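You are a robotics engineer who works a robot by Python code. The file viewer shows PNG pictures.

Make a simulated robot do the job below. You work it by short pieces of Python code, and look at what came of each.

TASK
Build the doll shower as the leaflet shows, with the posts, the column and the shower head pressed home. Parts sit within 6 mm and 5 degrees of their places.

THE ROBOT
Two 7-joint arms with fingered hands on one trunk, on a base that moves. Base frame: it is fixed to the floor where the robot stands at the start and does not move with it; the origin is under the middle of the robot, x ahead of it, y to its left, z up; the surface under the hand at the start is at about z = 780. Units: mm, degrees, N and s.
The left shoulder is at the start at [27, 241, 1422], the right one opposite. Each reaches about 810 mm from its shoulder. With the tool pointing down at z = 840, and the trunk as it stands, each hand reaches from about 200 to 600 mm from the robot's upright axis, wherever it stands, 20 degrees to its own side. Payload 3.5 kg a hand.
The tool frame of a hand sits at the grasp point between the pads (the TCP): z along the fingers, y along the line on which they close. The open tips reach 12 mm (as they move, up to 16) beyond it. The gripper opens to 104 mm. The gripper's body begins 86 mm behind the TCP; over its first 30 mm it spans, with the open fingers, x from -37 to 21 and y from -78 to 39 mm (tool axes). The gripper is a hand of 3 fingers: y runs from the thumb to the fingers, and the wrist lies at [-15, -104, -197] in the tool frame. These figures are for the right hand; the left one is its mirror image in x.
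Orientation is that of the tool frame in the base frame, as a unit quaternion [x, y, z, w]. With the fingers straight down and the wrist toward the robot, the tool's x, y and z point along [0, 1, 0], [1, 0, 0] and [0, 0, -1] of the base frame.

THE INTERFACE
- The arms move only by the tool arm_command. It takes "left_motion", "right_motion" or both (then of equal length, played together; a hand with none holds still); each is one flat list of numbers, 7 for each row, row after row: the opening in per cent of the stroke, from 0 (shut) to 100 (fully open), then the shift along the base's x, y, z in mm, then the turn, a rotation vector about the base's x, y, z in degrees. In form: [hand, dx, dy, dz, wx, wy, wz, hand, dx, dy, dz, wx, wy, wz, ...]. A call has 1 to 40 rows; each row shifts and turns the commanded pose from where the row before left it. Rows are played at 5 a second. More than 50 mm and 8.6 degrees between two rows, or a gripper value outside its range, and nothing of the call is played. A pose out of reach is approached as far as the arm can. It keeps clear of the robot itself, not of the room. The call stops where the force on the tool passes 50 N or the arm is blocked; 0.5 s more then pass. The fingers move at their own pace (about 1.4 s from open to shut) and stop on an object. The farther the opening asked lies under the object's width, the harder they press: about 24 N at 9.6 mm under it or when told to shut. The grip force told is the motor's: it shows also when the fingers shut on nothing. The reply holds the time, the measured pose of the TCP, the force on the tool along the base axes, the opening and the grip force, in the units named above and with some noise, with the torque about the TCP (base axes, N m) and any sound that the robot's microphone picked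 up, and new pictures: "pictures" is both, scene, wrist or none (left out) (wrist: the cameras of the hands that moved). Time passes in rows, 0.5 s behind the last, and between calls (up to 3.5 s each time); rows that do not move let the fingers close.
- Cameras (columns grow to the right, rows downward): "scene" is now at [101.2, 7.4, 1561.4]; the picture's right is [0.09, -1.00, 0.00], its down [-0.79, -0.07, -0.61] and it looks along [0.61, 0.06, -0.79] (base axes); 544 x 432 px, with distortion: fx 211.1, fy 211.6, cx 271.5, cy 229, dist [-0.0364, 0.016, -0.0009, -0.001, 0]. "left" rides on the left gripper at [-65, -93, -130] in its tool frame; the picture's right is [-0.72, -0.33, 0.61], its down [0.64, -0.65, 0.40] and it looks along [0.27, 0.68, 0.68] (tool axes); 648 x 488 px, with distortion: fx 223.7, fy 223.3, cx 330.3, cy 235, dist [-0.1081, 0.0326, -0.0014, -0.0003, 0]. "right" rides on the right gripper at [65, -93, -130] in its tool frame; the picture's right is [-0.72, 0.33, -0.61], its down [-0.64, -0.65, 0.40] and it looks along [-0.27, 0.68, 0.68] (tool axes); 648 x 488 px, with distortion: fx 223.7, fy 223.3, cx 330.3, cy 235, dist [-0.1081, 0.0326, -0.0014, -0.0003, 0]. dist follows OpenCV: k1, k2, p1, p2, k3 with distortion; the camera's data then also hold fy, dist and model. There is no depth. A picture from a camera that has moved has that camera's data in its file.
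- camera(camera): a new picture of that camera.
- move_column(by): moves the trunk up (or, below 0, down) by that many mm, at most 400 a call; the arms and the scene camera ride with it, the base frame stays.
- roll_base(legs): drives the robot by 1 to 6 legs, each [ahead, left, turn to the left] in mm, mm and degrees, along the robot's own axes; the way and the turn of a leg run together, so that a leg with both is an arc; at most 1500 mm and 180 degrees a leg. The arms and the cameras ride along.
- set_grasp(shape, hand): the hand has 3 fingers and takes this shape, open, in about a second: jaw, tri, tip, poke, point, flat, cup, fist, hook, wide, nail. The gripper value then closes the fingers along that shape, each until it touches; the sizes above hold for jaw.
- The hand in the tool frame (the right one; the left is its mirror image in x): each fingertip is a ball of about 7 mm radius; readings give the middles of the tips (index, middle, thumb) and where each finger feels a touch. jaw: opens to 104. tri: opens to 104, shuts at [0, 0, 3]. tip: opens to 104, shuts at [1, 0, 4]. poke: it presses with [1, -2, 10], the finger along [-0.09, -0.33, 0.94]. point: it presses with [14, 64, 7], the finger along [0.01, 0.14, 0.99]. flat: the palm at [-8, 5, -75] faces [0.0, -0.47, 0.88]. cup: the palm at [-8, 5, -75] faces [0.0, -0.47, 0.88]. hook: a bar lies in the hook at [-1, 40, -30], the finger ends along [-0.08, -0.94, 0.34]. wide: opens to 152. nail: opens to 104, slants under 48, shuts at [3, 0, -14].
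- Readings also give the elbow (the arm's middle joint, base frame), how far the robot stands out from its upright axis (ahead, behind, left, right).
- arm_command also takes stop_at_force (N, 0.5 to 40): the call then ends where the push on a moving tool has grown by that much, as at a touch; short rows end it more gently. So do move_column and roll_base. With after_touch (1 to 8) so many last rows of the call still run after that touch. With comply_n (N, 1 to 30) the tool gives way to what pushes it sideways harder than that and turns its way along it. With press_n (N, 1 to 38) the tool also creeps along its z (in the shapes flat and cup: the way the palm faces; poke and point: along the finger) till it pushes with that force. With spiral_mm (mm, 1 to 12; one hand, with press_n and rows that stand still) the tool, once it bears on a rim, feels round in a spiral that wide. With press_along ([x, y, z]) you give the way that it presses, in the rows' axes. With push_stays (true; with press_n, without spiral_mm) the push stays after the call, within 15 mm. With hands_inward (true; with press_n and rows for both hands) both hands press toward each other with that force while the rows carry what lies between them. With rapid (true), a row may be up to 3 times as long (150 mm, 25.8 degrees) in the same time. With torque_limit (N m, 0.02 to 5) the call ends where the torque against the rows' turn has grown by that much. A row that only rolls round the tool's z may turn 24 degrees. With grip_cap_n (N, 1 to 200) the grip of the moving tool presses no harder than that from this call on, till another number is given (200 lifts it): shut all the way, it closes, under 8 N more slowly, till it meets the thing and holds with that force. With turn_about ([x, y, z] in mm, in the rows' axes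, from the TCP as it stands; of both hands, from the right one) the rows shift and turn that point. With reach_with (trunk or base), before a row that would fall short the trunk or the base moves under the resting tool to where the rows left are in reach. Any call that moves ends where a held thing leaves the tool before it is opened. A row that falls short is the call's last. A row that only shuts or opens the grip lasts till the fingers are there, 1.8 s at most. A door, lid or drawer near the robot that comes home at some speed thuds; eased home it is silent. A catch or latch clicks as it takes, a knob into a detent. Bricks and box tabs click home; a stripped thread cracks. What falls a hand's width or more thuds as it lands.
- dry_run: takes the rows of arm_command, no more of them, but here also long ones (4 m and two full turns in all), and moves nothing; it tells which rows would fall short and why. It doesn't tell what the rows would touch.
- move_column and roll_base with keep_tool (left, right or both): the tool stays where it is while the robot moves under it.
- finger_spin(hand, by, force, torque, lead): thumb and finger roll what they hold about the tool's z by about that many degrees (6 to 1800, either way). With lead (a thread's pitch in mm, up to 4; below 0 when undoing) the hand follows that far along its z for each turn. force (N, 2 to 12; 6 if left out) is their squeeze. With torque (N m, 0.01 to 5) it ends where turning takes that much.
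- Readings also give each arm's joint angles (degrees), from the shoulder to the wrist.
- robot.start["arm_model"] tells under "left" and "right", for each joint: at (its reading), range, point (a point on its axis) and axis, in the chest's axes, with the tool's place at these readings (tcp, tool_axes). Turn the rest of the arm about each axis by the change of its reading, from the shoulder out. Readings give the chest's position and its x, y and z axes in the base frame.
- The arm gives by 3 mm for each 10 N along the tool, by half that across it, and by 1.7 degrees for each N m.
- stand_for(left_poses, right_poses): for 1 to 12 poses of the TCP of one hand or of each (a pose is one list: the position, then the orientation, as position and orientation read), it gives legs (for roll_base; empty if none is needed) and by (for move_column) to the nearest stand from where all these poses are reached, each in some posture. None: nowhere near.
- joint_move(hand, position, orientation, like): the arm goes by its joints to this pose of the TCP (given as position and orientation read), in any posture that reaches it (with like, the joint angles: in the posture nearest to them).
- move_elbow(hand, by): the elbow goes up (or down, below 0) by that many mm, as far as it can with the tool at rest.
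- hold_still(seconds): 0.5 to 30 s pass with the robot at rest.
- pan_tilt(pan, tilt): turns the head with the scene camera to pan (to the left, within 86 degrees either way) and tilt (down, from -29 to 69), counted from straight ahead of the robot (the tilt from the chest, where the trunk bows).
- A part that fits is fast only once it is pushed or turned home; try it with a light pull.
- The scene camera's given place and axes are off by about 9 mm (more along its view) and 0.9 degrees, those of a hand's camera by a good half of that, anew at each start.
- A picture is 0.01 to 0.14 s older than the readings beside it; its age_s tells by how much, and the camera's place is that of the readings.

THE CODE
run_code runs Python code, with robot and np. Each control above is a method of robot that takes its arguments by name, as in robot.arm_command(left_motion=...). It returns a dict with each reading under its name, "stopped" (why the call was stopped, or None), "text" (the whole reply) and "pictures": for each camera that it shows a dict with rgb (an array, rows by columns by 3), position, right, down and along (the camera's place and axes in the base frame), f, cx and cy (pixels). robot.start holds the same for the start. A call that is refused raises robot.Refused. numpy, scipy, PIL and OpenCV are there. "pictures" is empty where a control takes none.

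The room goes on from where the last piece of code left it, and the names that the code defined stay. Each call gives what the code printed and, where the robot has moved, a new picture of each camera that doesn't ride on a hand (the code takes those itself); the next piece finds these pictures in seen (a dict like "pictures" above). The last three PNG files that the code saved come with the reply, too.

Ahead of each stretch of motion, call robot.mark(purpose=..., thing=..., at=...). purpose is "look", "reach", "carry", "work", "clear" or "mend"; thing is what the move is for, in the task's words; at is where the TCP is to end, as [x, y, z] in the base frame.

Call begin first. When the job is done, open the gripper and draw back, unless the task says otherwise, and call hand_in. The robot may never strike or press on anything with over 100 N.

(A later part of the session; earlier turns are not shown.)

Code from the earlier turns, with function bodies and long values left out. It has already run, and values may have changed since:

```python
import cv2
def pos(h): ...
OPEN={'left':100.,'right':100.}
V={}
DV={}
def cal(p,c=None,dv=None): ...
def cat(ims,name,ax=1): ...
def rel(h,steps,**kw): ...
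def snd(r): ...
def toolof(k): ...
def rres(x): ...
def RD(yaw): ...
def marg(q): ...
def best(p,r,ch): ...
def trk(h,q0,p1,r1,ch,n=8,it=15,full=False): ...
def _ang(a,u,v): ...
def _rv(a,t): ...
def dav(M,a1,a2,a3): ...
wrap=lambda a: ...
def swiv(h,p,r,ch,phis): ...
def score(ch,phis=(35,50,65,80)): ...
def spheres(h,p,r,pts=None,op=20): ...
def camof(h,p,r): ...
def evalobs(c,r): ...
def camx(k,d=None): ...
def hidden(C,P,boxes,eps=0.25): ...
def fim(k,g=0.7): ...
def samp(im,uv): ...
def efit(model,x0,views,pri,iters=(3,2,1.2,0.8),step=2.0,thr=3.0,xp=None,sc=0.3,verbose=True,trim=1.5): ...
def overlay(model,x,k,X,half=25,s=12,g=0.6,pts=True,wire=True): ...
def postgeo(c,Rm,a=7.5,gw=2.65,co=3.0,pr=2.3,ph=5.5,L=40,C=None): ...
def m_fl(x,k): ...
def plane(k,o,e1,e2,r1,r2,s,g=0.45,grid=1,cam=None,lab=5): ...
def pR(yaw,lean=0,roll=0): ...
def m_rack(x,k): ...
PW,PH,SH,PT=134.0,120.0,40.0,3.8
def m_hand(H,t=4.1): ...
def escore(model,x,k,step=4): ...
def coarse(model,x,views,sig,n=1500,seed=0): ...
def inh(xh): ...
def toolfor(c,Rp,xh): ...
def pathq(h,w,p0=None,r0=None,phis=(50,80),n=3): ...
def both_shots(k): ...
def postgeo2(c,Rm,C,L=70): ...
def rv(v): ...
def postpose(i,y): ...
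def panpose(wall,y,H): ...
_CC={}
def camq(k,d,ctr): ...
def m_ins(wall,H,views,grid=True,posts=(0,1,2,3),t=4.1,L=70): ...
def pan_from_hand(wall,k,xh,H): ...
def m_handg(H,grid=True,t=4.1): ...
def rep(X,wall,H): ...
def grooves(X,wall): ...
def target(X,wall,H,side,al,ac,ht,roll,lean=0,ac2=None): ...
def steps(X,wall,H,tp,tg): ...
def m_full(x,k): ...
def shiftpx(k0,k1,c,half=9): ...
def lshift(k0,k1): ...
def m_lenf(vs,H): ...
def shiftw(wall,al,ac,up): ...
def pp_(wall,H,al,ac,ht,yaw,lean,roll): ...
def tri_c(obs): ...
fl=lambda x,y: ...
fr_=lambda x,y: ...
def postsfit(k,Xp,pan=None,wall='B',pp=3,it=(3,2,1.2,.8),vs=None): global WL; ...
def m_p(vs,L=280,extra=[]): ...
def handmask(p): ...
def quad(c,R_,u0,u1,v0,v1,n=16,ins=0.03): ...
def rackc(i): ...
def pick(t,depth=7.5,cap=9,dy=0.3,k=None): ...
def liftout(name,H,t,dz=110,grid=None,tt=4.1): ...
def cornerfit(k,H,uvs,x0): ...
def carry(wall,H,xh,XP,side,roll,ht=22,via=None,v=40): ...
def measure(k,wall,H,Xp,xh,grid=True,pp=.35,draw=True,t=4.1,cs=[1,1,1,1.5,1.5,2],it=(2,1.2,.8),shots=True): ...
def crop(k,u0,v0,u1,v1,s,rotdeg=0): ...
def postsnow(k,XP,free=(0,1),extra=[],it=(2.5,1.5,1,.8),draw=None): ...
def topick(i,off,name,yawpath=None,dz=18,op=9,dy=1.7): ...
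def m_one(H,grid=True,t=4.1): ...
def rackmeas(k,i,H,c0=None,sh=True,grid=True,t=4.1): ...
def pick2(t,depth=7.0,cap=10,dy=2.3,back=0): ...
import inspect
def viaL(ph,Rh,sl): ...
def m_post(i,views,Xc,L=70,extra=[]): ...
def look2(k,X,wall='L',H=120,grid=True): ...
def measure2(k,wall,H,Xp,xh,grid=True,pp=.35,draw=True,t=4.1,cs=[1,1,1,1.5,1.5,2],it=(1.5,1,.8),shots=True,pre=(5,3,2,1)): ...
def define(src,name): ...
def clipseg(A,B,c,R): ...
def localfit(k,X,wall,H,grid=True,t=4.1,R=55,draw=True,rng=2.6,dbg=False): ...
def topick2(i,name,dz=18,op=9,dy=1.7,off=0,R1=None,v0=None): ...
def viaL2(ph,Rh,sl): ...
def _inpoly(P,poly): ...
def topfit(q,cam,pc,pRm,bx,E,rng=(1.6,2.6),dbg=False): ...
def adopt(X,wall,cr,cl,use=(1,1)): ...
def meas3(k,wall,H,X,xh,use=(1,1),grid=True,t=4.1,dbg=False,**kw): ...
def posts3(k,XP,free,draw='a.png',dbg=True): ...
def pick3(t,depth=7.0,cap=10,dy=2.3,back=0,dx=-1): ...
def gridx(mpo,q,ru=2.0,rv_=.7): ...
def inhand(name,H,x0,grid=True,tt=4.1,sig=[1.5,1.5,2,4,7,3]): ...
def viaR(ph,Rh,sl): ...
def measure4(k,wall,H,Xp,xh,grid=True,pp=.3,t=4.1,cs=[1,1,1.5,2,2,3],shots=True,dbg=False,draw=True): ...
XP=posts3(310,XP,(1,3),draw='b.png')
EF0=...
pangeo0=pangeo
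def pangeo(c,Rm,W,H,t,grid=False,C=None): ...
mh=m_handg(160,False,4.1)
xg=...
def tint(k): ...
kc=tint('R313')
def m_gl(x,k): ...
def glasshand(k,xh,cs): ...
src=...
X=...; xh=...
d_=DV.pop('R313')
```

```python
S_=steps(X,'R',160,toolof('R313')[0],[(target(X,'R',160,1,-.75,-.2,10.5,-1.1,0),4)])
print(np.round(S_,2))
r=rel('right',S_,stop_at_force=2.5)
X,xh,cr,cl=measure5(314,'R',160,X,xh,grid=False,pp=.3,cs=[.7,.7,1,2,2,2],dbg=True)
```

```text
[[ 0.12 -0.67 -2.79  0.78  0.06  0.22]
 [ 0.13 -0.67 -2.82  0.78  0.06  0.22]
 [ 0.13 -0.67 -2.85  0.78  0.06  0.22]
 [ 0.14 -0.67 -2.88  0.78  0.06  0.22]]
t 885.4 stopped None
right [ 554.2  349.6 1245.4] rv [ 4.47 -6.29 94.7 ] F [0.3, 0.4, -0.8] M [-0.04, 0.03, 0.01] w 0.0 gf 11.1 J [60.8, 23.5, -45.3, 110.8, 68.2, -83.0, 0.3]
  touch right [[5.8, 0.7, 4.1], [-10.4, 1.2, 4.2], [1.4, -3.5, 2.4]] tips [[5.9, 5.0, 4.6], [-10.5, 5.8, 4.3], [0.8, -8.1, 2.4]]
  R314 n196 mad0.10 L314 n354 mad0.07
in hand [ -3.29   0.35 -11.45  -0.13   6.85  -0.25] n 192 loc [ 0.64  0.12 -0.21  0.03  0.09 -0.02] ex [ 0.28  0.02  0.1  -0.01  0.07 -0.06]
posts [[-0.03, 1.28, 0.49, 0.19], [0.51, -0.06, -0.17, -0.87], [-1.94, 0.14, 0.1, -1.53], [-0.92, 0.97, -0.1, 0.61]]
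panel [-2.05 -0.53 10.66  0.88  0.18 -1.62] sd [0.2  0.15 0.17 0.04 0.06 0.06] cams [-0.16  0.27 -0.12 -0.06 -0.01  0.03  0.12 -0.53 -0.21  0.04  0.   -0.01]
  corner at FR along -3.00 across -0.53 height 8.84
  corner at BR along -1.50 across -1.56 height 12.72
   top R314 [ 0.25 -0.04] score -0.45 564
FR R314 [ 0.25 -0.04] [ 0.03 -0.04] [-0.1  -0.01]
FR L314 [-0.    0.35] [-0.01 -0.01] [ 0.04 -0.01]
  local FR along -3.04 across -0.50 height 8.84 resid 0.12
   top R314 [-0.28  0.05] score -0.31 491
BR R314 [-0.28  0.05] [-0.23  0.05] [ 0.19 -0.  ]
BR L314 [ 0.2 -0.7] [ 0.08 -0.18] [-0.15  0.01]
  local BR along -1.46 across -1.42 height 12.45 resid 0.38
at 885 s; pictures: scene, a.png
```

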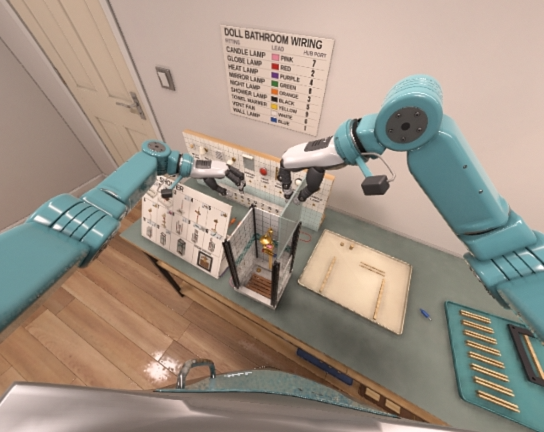

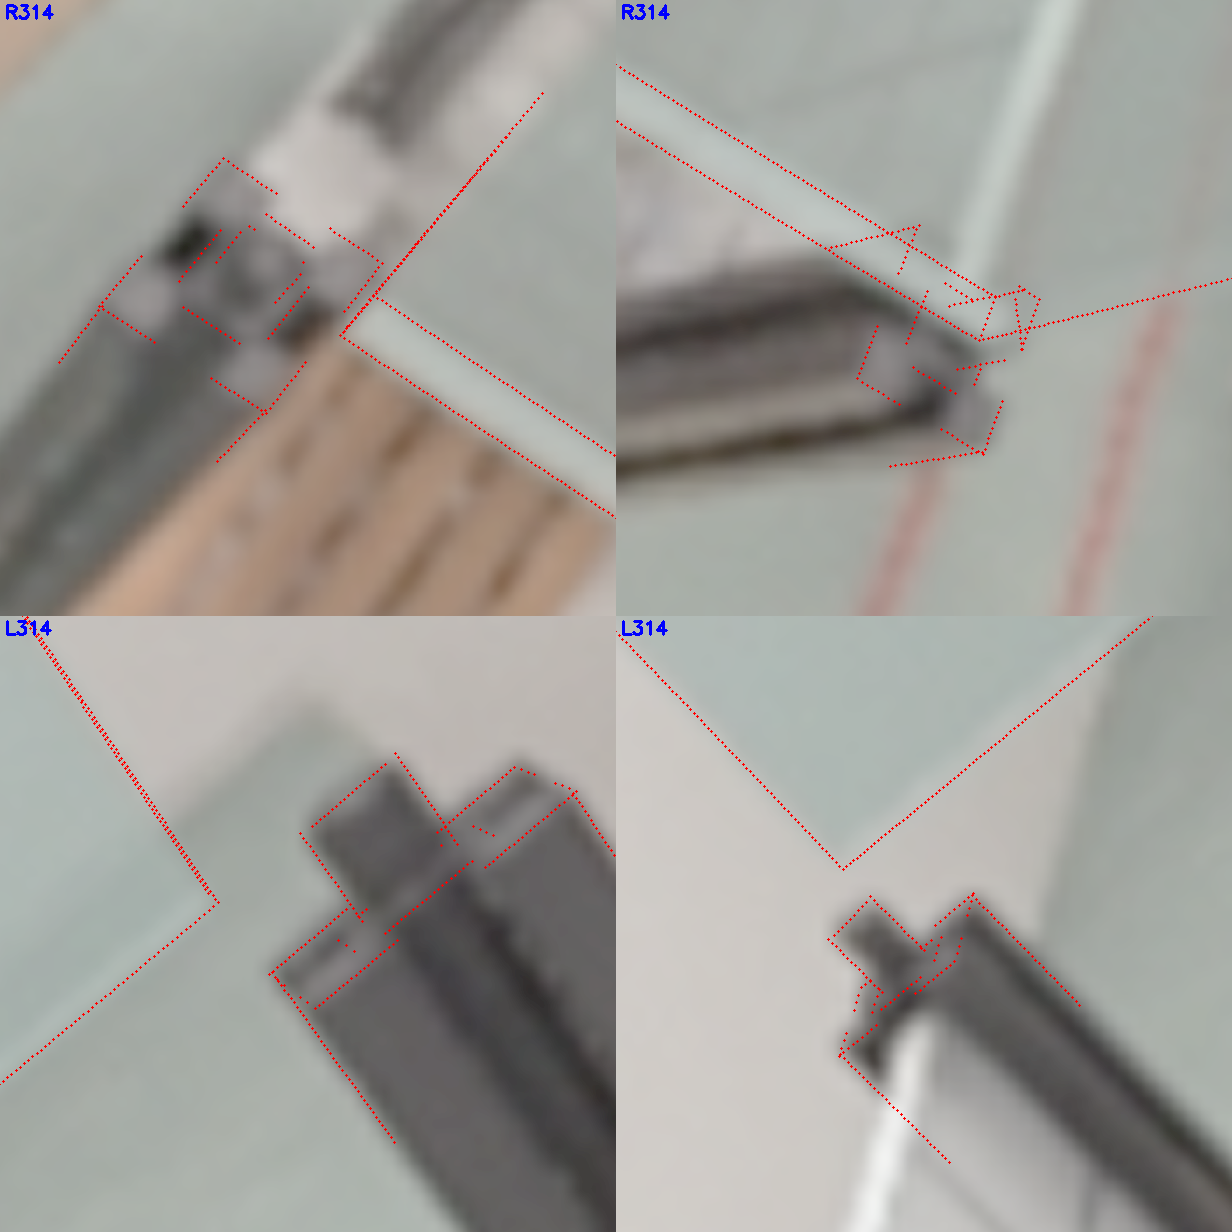

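```python
r=rel('right',[shiftw('R',1.9,.9,-1)+(0,0,.42),shiftw('R',0,0,-2.2),shiftw('R',0,0,-2.0)],stop_at_force=2.0)
X,xh,cr,cl=measure5(315,'R',160,X,xh,grid=False,pp=.3,cs=[.7,.7,1,2,2,2])
```

```text
t 886.5 stopped None
right [ 551.4  350.7 1239.7] rv [ 4.47 -6.3  95.27] F [-0.1, 0.3, -0.2] M [0.01, 0.0, 0.01] w 0.0 gf 11.0 J [60.1, 23.5, -45.7, 111.0, 67.9, -82.4, -0.2]
  touch right [[5.2, 0.6, 3.5], [-11.1, 1.5, 3.5], [1.2, -3.2, 3.4]] tips [[5.9, 5.0, 4.6], [-10.5, 5.8, 4.3], [0.8, -8.1, 2.4]]
  R315 n200 mad0.12 L315 n346 mad0.08
in hand [ -3.17   0.4  -11.39  -0.14   6.72  -0.1 ] n 189 loc [-0.13  0.33  0.17 -0.03  0.04  0.01] ex [ 0.4   0.04  0.11 -0.    0.1  -0.06]
posts [[-0.03, 1.28, 0.49, 0.19], [0.45, 0.08, -0.17, -0.87], [-1.94, 0.14, 0.1, -1.53], [-0.95, 1.11, -0.09, 0.55]]
panel [ 1.    0.97  5.25  0.37  0.08 -1.43] sd [0.2  0.15 0.17 0.04 0.06 0.06] cams [ 0.19  0.43 -0.14 -0.06 -0.02  0.02  0.11 -0.58 -0.19  0.04  0.01 -0.01]
  corner at FR along 0.04 across 0.24 height 3.65
  corner at BR along 1.48 across 0.38 height 7.08
  local FR along -0.08 across 0.37 height 3.74 resid 0.27
  local BR along 1.32 across 0.59 height 6.82 resid 0.07
at 887 s; pictures: scene, a.png
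```

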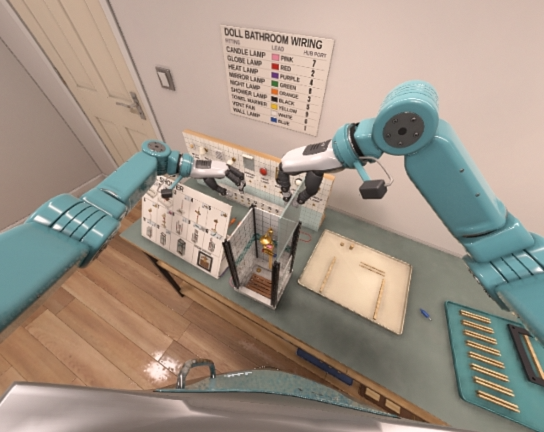

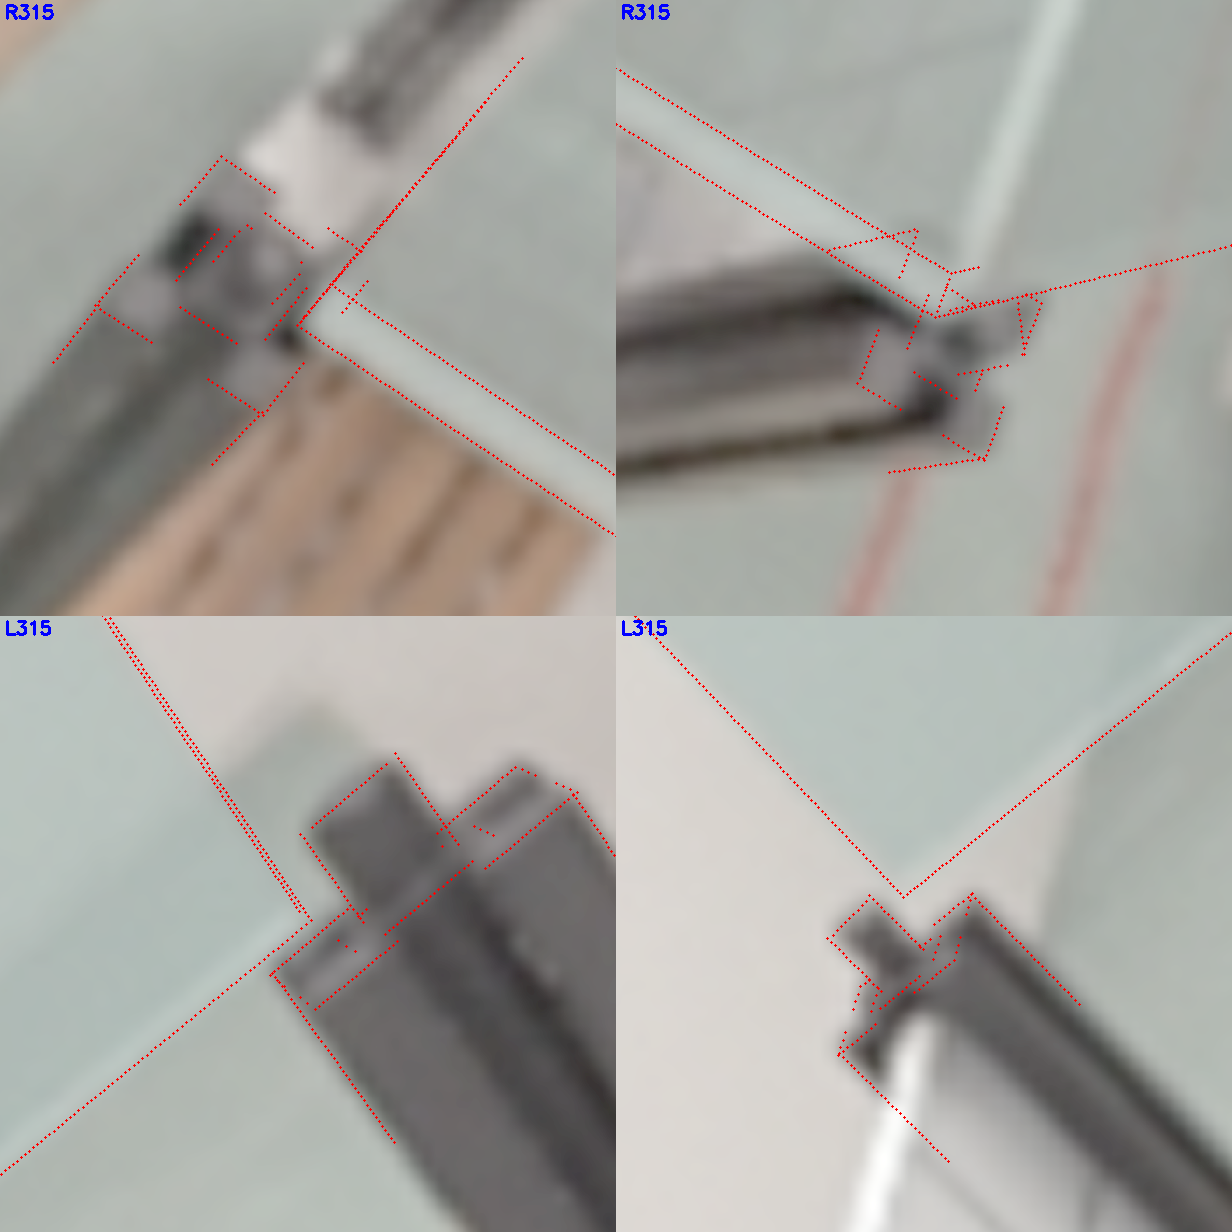

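```python
r=rel('right',[shiftw('R',-.6,-.45,-1.6)],stop_at_force=2.0)
X,xh,cr,cl=measure5(316,'R',160,X,xh,grid=False,pp=.2,cs=[.7,.7,1,2,2,2])
c_=(cr+cl)/2
if -.55<c_[0,1]<.3 and -1.5<c_[0,0]<0.0:
    dn=c_[0,2]+1.9
    r=rel('right',[shiftw('R',0,-(c_[0,1]+.1)*.5,-dn/3),shiftw('R',0,0,-dn/3),shiftw('R',0,0,-dn/3)],stop_at_force=2.0)
    X,xh,cr,cl=measure5(317,'R',160,X,xh,grid=False,pp=.2,cs=[.7,.7,1,2,2,2])
```

```text
t 887.1 stopped None
right [ 552.4  351.2 1237.8] rv [ 4.47 -6.3  95.27] F [-0.1, 0.8, -0.7] M [-0.02, 0.02, 0.03] w 0.0 gf 10.8 J [59.9, 23.7, -45.7, 111.0, 67.9, -82.3, -0.3]
  touch right [[6.4, 1.0, 4.0], [-10.6, 1.3, 3.9], [0.8, -3.1, 3.2]] tips [[5.9, 5.0, 4.6], [-10.5, 5.8, 4.3], [0.8, -8.1, 2.4]]
  R316 n195 mad0.13 L316 n354 mad0.07
in hand [ -3.34   0.43 -11.37  -0.16   6.91   0.04] n 184 loc [-0.    0.27  0.44 -0.06  0.03  0.02] ex [ 0.27  0.01  0.07 -0.01  0.04 -0.04]
posts [[-0.03, 1.28, 0.49, 0.19], [0.47, 0.1, -0.16, -0.88], [-1.94, 0.14, 0.1, -1.53], [-0.98, 1.16, -0.09, 0.52]]
panel [ 0.5   0.09  3.9   0.36  0.26 -1.39] sd [0.2  0.15 0.17 0.04 0.06 0.06] cams [ 0.15  0.63  0.13 -0.04 -0.03  0.03  0.04 -0.41 -0.11  0.03  0.02 -0.  ]
  corner at FR along -0.49 across -0.71 height 2.34
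  corner at BR along 1.00 across -0.51 height 5.68
  local FR along -0.50 across -0.57 height 2.41 resid 0.05
  local BR along 0.69 across -0.33 height 5.68 resid 0.33
at 887 s; pictures: scene, a.png
```

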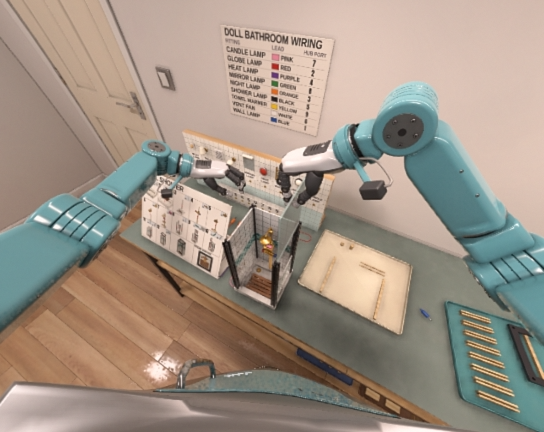

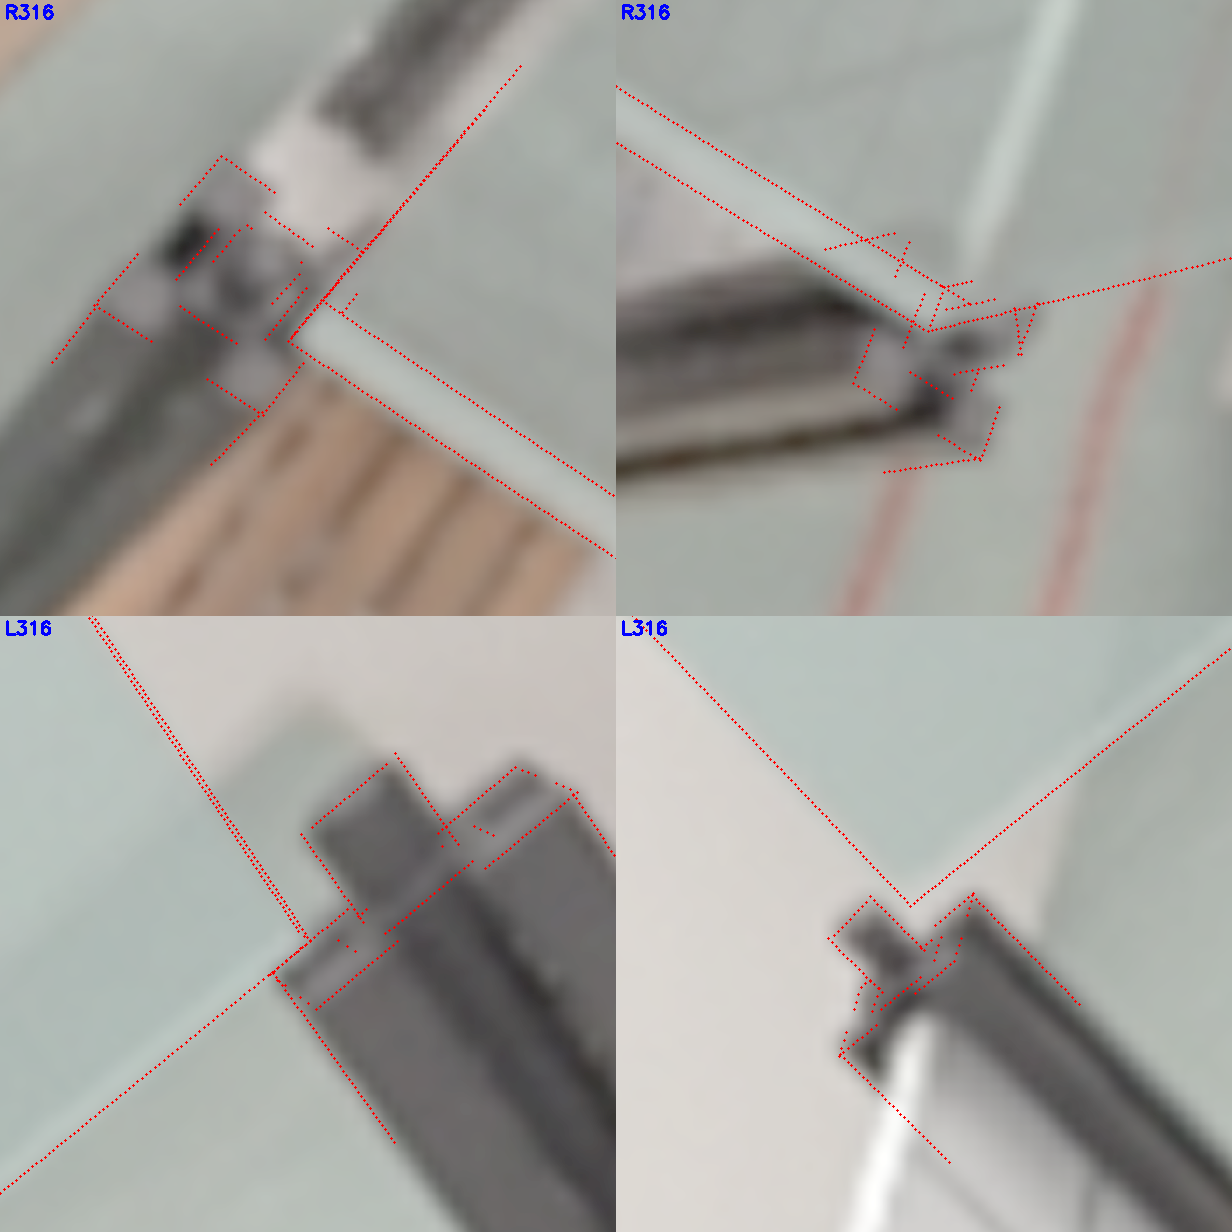

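```python
r=rel('right',[shiftw('R',0,.45,-1.0),shiftw('R',0,0,-1.5),shiftw('R',0,0,-1.7)],stop_at_force=1.8)
X,xh,cr,cl=measure5(317,'R',160,X,xh,grid=False,pp=.2,cs=[.7,.7,1,2,2,2])
```

```text
t 888.1 stopped None
right [ 552.9  350.9 1235. ] rv [ 4.47 -6.11 95.16] F [-0.5, 0.2, -0.9] M [0.03, 0.02, 0.0] w 0.0 gf 11.0 J [59.4, 23.8, -45.9, 110.9, 67.5, -81.8, -0.7]
  touch right [[5.4, 0.9, 3.9], [-10.1, 0.6, 4.3], [1.8, -3.8, 3.5]] tips [[5.9, 5.0, 4.6], [-10.5, 5.8, 4.3], [0.8, -8.1, 2.4]]
  R317 n206 mad0.12 L317 n359 mad0.08
in hand [ -3.31   0.49 -11.27  -0.11   6.88   0.03] n 193 loc [ 0.14  0.37  0.95 -0.05  0.03 -0.04] ex [ 0.27  0.02  0.09 -0.02  0.08 -0.05]
posts [[-0.03, 1.28, 0.49, 0.19], [0.45, 0.15, -0.15, -0.88], [-1.94, 0.14, 0.1, -1.53], [-0.98, 1.18, -0.09, 0.53]]
panel [ 0.04  0.48 -0.58  0.39  0.24 -1.3 ] sd [0.2  0.15 0.17 0.04 0.06 0.06] cams [ 0.08  0.71  0.22 -0.06  0.01  0.    0.06 -0.44 -0.17  0.03  0.01 -0.01]
  corner at FR along -0.96 across -0.29 height -2.03
  corner at BR along 0.52 across -0.20 height 1.09
  local FR along -0.98 across -0.36 height -1.95 resid 0.10
  local BR along 0.19 across -0.45 height 1.15 resid 0.10
at 888 s; pictures: scene, a.png
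```

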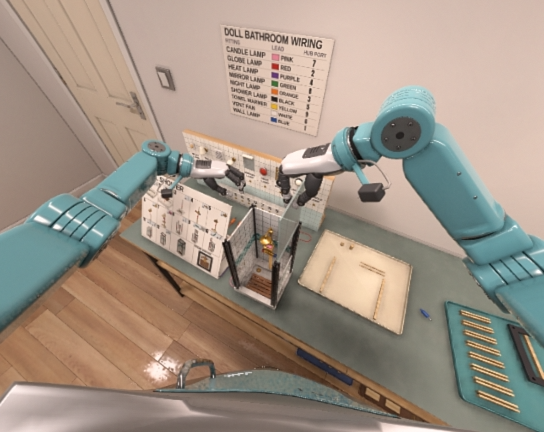

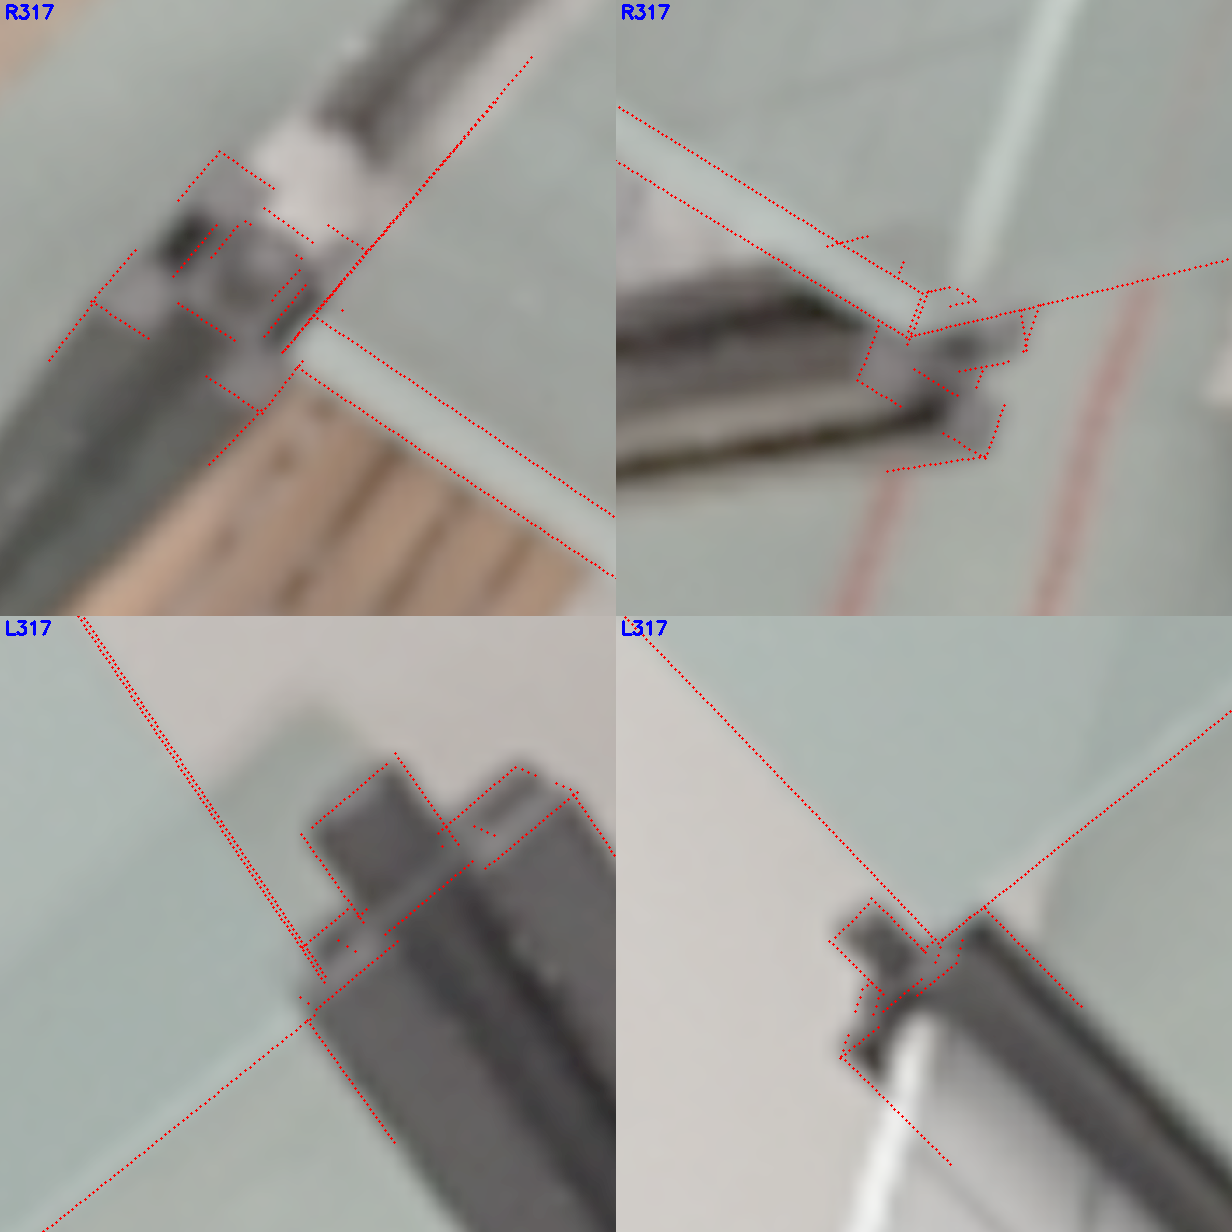

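```python
r=rel('right',[shiftw('R',.3,.2,-.5),shiftw('R',0,0,-1.7),shiftw('R',0,0,-2),shiftw('R',0,0,-2.2)],stop_at_force=1.8)
X,xh,cr,cl=measure5(318,'R',160,X,xh,grid=False,pp=.2,cs=[.7,.7,1,2,2,2]); lshift('L317','L318')
```

```text
t 889.2 stopped None
right [ 551.8  351.5 1228.7] rv [ 4.47 -6.11 95.16] F [-0.5, 0.5, -1.2] M [0.01, 0.02, -0.04] w 0.0 gf 11.2 J [58.6, 23.9, -46.3, 111.1, 66.8, -81.2, -0.8]
  touch right [[6.2, 0.2, 3.4], [-10.9, 2.0, 4.5], [0.7, -3.5, 2.9]] tips [[5.9, 5.0, 4.6], [-10.5, 5.8, 4.3], [0.8, -8.1, 2.4]]
  R318 n174 mad0.13 L318 n323 mad0.09
in hand [ -3.32   0.62 -11.24  -0.07   7.02  -0.01] n 163 loc [-0.31  0.5   0.8  -0.02  0.02 -0.02] ex [ 0.39  0.04  0.06 -0.01  0.11 -0.07]
posts [[-0.03, 1.28, 0.49, 0.19], [0.46, 0.18, -0.14, -0.89], [-1.94, 0.14, 0.1, -1.53], [-0.98, 1.21, -0.09, 0.53]]
panel [ 1.36  0.74 -7.12  0.45  0.43 -1.28] sd [0.19 0.15 0.18 0.05 0.06 0.06] cams [ 0.03  0.57 -0.07 -0.04 -0.02  0.03  0.03 -0.41 -0.16  0.03  0.   -0.01]
  corner at FR along 0.37 across -0.00 height -8.55
  corner at BR along 1.85 across -0.04 height -5.49
  local FR along 0.27 across 0.00 height -8.45 resid 0.20
  local BR along 1.56 across -0.09 height -5.51 resid 0.22
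BL [0.04 0.03]; BR [0.01 0.01]; FL [-0.07  0.04]; FR [0.01 0.06]; trayBL [0.06 0.06]; head [-0.01 -0.02]; bg [ 0.02 -0.02] [ 0.1  -0.06]
at 889 s; pictures: scene, a.png
```

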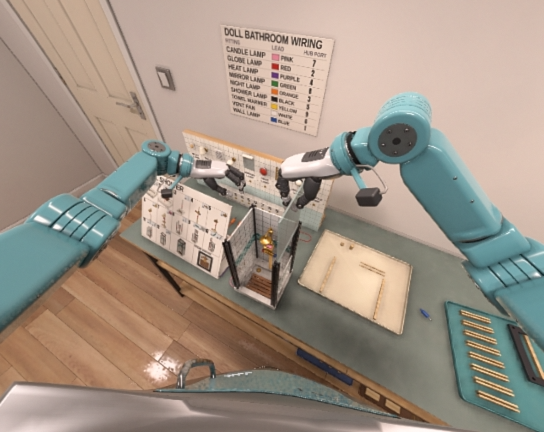

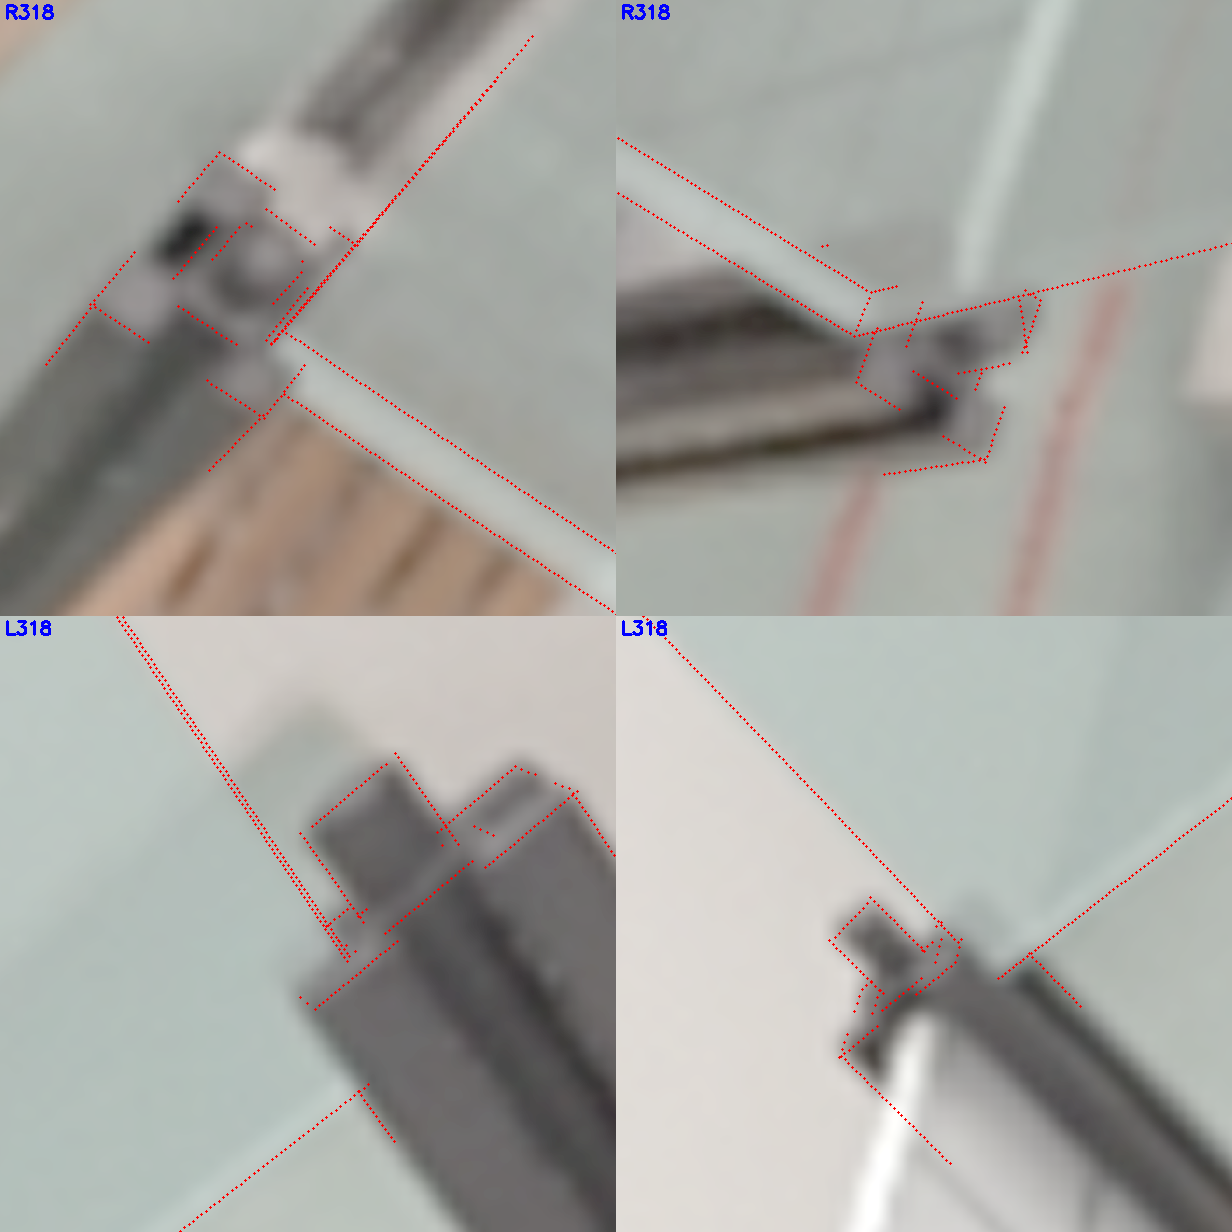

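```python
import inspect,time
print([round(float(a),2) for a in pos('right')],OPEN)
S_=steps(X,'R',160,toolof('R318')[0],[(target(X,'R',160,-1,.8,0,-16,-.6,.2),3),(target(X,'R',160,-1,.7,0,-40,0,0),4)])
print(np.round(S_,2))
print(np.round(np.sum(S_,0),2))
```

```text
[552.02, 352.4, 1228.39] {'left': 24.0, 'right': 0.0}
[[ 0.95 -0.1  -3.21  0.05  0.23  0.01]
 [ 0.95 -0.1  -3.21  0.05  0.23  0.01]
 [ 0.95 -0.1  -3.22  0.05  0.23  0.01]
 [ 0.43 -0.09 -5.81  0.04  0.15 -0.  ]
 [ 0.43 -0.09 -5.81  0.04  0.15 -0.  ]
 [ 0.43 -0.09 -5.81  0.04  0.15 -0.  ]
 [ 0.43 -0.09 -5.82  0.04  0.15 -0.  ]]
[  4.55  -0.67 -32.9    0.31   1.31   0.03]
at 889 s; pictures: none, as the robot has not moved
```

```python
r=rel('right',S_,stop_at_force=2); print(r['stopped'],snd(r))
X,xh,cr,cl=measure5(319,'R',160,X,xh,grid=False,pp=.3,cs=[.7,.7,1,2,2,2])
```

```text
t 891.1 stopped None
right [ 555.9  350.2 1196. ] rv [ 5.84 -5.29 95.15] F [0.5, -0.1, -1.1] M [-0.01, -0.02, -0.04] w 0.0 gf 10.6 J [54.3, 25.2, -47.0, 109.8, 65.9, -77.3, -4.0]
  touch right [[5.7, 1.3, 4.1], [-10.8, 1.4, 4.3], [1.2, -2.5, 3.1]] tips [[5.9, 5.0, 4.6], [-10.5, 5.8, 4.3], [0.8, -8.1, 2.4]]
None []
  R319 n205 mad0.08 L319 n291 mad0.09
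in hand [ -3.21   0.3  -11.42  -0.12   6.79  -0.12] n 193 loc [ 0.67  0.73  1.23 -0.05  0.13  0.01] ex [ 0.35  0.02  0.06 -0.01  0.09 -0.08]
posts [[-0.03, 1.28, 0.49, 0.19], [0.41, 0.23, -0.13, -0.89], [-1.94, 0.14, 0.1, -1.53], [-0.98, 1.36, -0.09, 0.46]]
panel [  0.47   0.69 -39.74   0.35  -0.35  -0.08] sd [0.17 0.15 0.17 0.04 0.07 0.06] cams [-0.01  0.68  0.49 -0.08  0.03  0.06  0.04 -0.48 -0.24  0.04  0.01 -0.02]
  corner at FR along -0.51 across -0.30 height -39.76
  corner at BR along 0.89 across -0.03 height -39.53
  local FR along -0.41 across -0.28 height -39.64 resid 0.05
  local BR along 0.50 across 0.20 height -39.89 resid 0.03
at 891 s; pictures: scene, a.png
```

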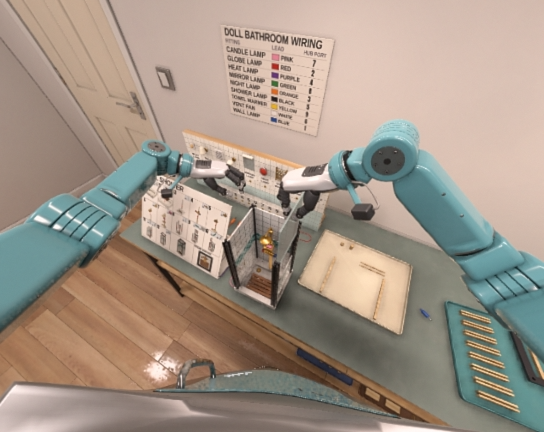

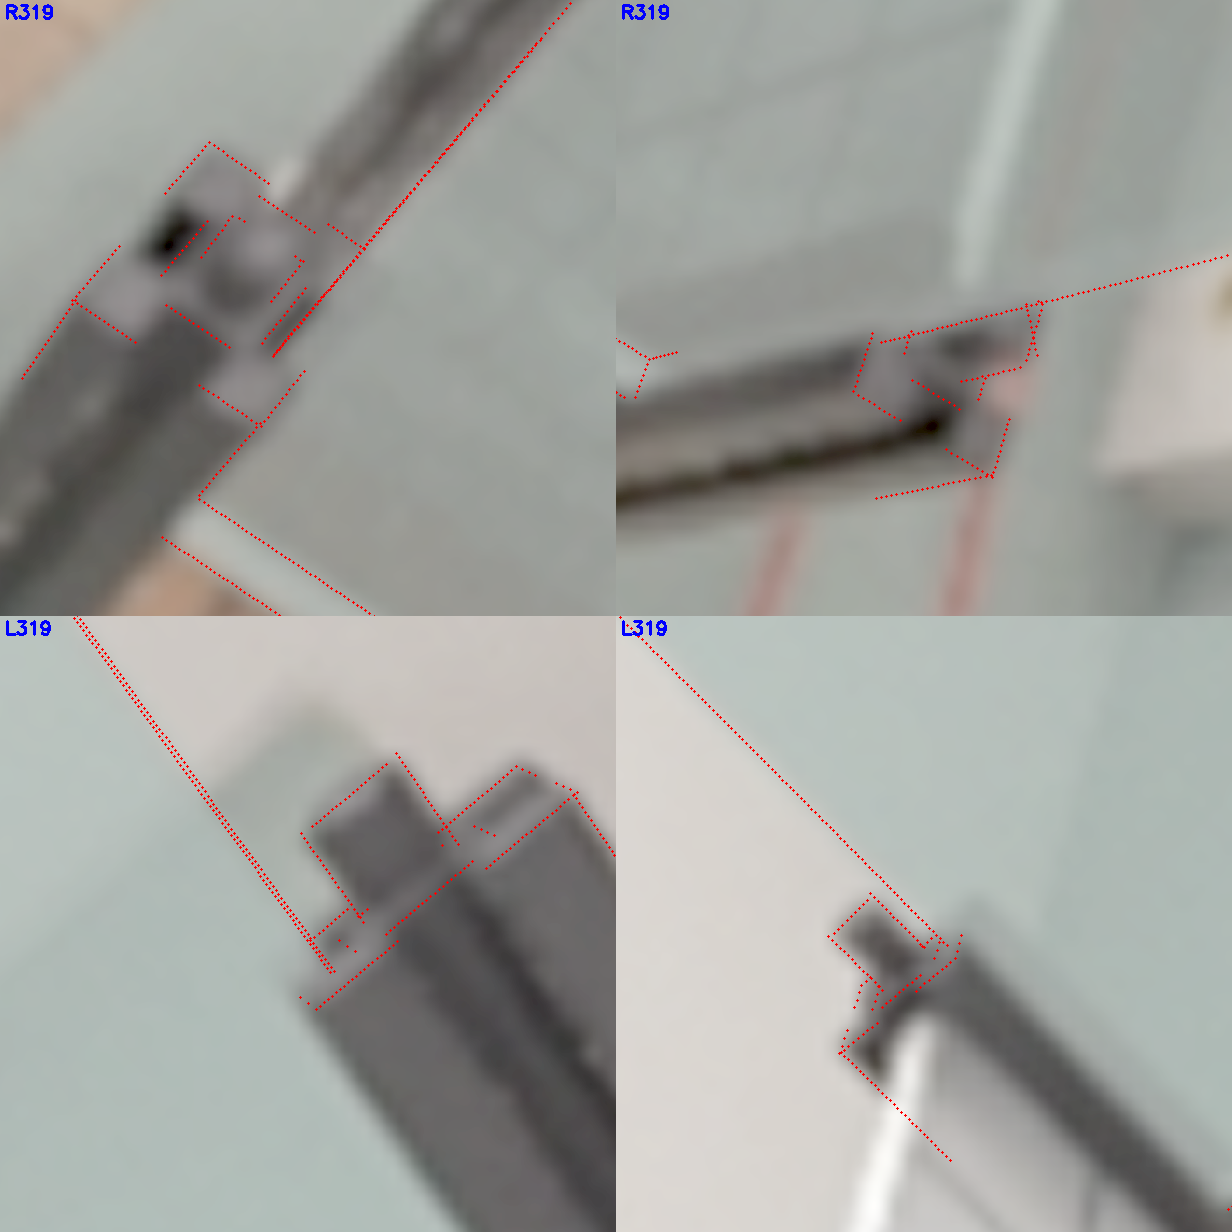

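```python
S_=steps(X,'R',160,toolof('R319')[0],[(target(X,'R',160,-1,.7,-.1,-115,0,0,ac2=-.4),7)])
print(np.round(S_,2)[0]); print(np.round(np.sum(S_,0),2))
r=rel('right',S_,stop_at_force=2.2); print(r['stopped'],snd(r))
X,xh,cr,cl=measure5(320,'R',160,X,xh,grid=False,pp=.3,cs=[.7,.7,1,2,2,2])
```

```text
[  0.04   0.12 -10.77  -0.05   0.01   0.  ]
[  0.31   0.86 -75.37  -0.36   0.04   0.02]
t 894.8 stopped None
right [ 556.7  351.4 1120.2] rv [ 5.84 -5.29 95.15] F [0.2, 0.5, -0.4] M [0.04, 0.01, -0.01] w 0.0 gf 10.8 J [46.0, 26.2, -50.4, 106.6, 60.7, -68.8, -9.9]
  touch right [[6.7, 0.7, 4.1], [-11.5, 1.0, 4.0], [1.0, -3.0, 3.0]] tips [[5.9, 5.0, 4.6], [-10.5, 5.8, 4.3], [1.1, -9.3, 2.5]]
None []
  R320 n252 mad0.14 L320 n236 mad0.16
in hand [ -3.29   0.22 -11.09  -0.74   6.79   0.07] n 210 loc [ 1.18 -0.23  0.68  0.05  0.03  0.05] ex [ 0.31  0.05  0.12 -0.   -0.   -0.02]
posts [[-0.03, 1.28, 0.49, 0.19], [0.42, 0.37, -0.13, -0.9], [-1.94, 0.14, 0.1, -1.53], [-0.98, 1.26, -0.08, 0.39]]
panel [   0.31    1.39 -116.87   -0.1    -0.39   -0.04] sd [0.14 0.14 0.16 0.04 0.08 0.07] cams [-0.12  0.73 -0.8   0.03 -0.05 -0.02  0.03 -0.24 -0.06 -0.    0.02 -0.01]
  corner at FR along -0.67 across -0.03 height -116.85
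  corner at BR along 0.73 across 1.06 height -116.70
  local FR along -0.47 across 0.06 height -116.78 resid 0.17
  local BR along 0.11 across 1.74 height -116.62 resid 0.77
at 895 s; pictures: scene, a.png
```

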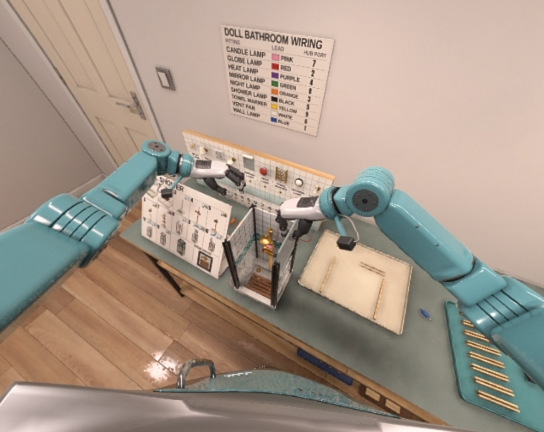

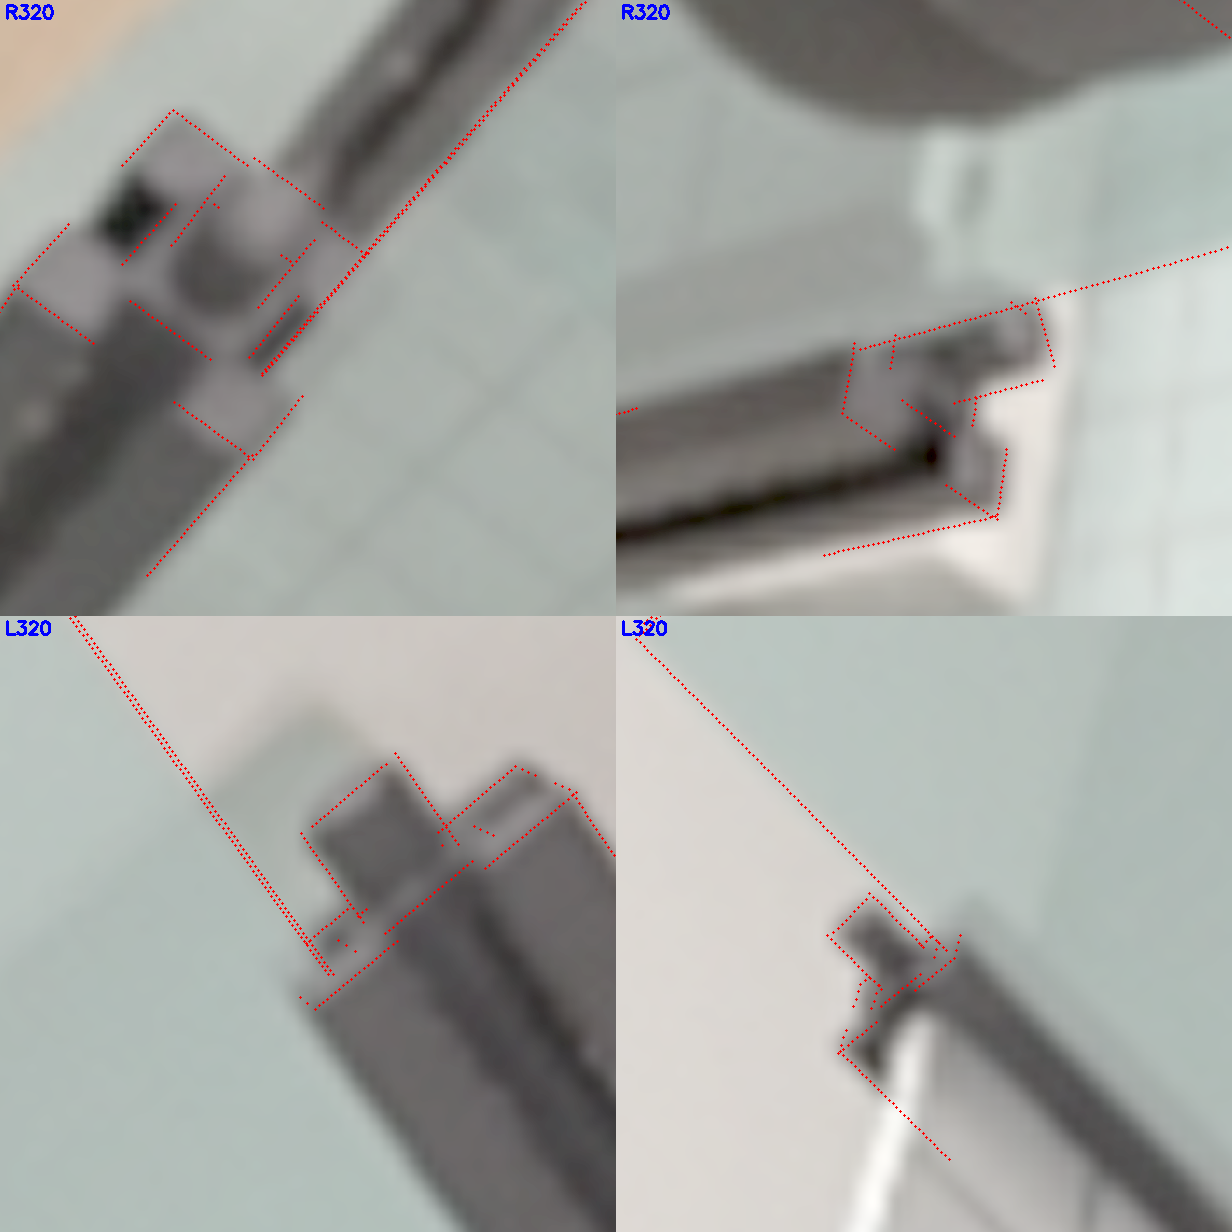

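```python
S_=[shiftw('R',0.05,-.22,-10)]*4+[shiftw('R',0,0,-2.5)]*3
print(np.round(np.sum(S_,0),2))
r=rel('right',S_,stop_at_force=2.2); print(r['stopped'],snd(r))
X,xh,cr,cl=measure5(321,'R',160,X,xh,grid=False,pp=.3,cs=[.7,.7,1,2,2,2])
```

```text
[ -0.11  -0.9  -47.5 ]
t 897.3 stopped None
right [ 557.3  351.  1072.7] rv [ 5.84 -5.29 95.15] F [0.5, 0.4, 0.1] M [0.02, 0.02, 0.03] w 0.0 gf 10.9 J [41.6, 26.2, -52.2, 102.7, 58.6, -63.1, -14.3]
  touch right [[6.3, -0.2, 4.2], [-10.5, 0.9, 4.2], [0.7, -3.5, 3.2]] tips [[5.9, 5.0, 4.6], [-10.5, 5.8, 4.3], [1.1, -9.3, 2.5]]
None []
  R321 n205 mad0.12 L321 n226 mad0.12
in hand [-5.33  1.74 -9.34 -1.59  7.21  0.54] n 167 loc [ 1.03  0.5   0.63 -0.03  0.02  0.04] ex [-0.04 -0.03 -0.06 -0.05 -0.15  0.1 ]
posts [[-0.03, 1.28, 0.49, 0.19], [0.41, 0.36, -0.14, -0.93], [-1.94, 0.14, 0.1, -1.53], [-0.88, 1.16, -0.08, 0.34]]
panel [  -1.82    1.44 -162.88   -0.78    0.01    0.06] sd [0.09 0.14 0.16 0.06 0.07 0.08] cams [-0.23  0.69  1.71  0.   -0.18 -0.06  0.    0.07 -0.35  0.01  0.06  0.03]
  corner at FR along -2.71 across -0.66 height -162.75
  corner at BR along -1.41 across 1.91 height -162.82
  local FR along -2.62 across -1.79 height -163.10 resid 0.03
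  local BR along -1.15 across 1.18 height -164.30 resid 1.52
at 897 s; pictures: scene, a.png
```

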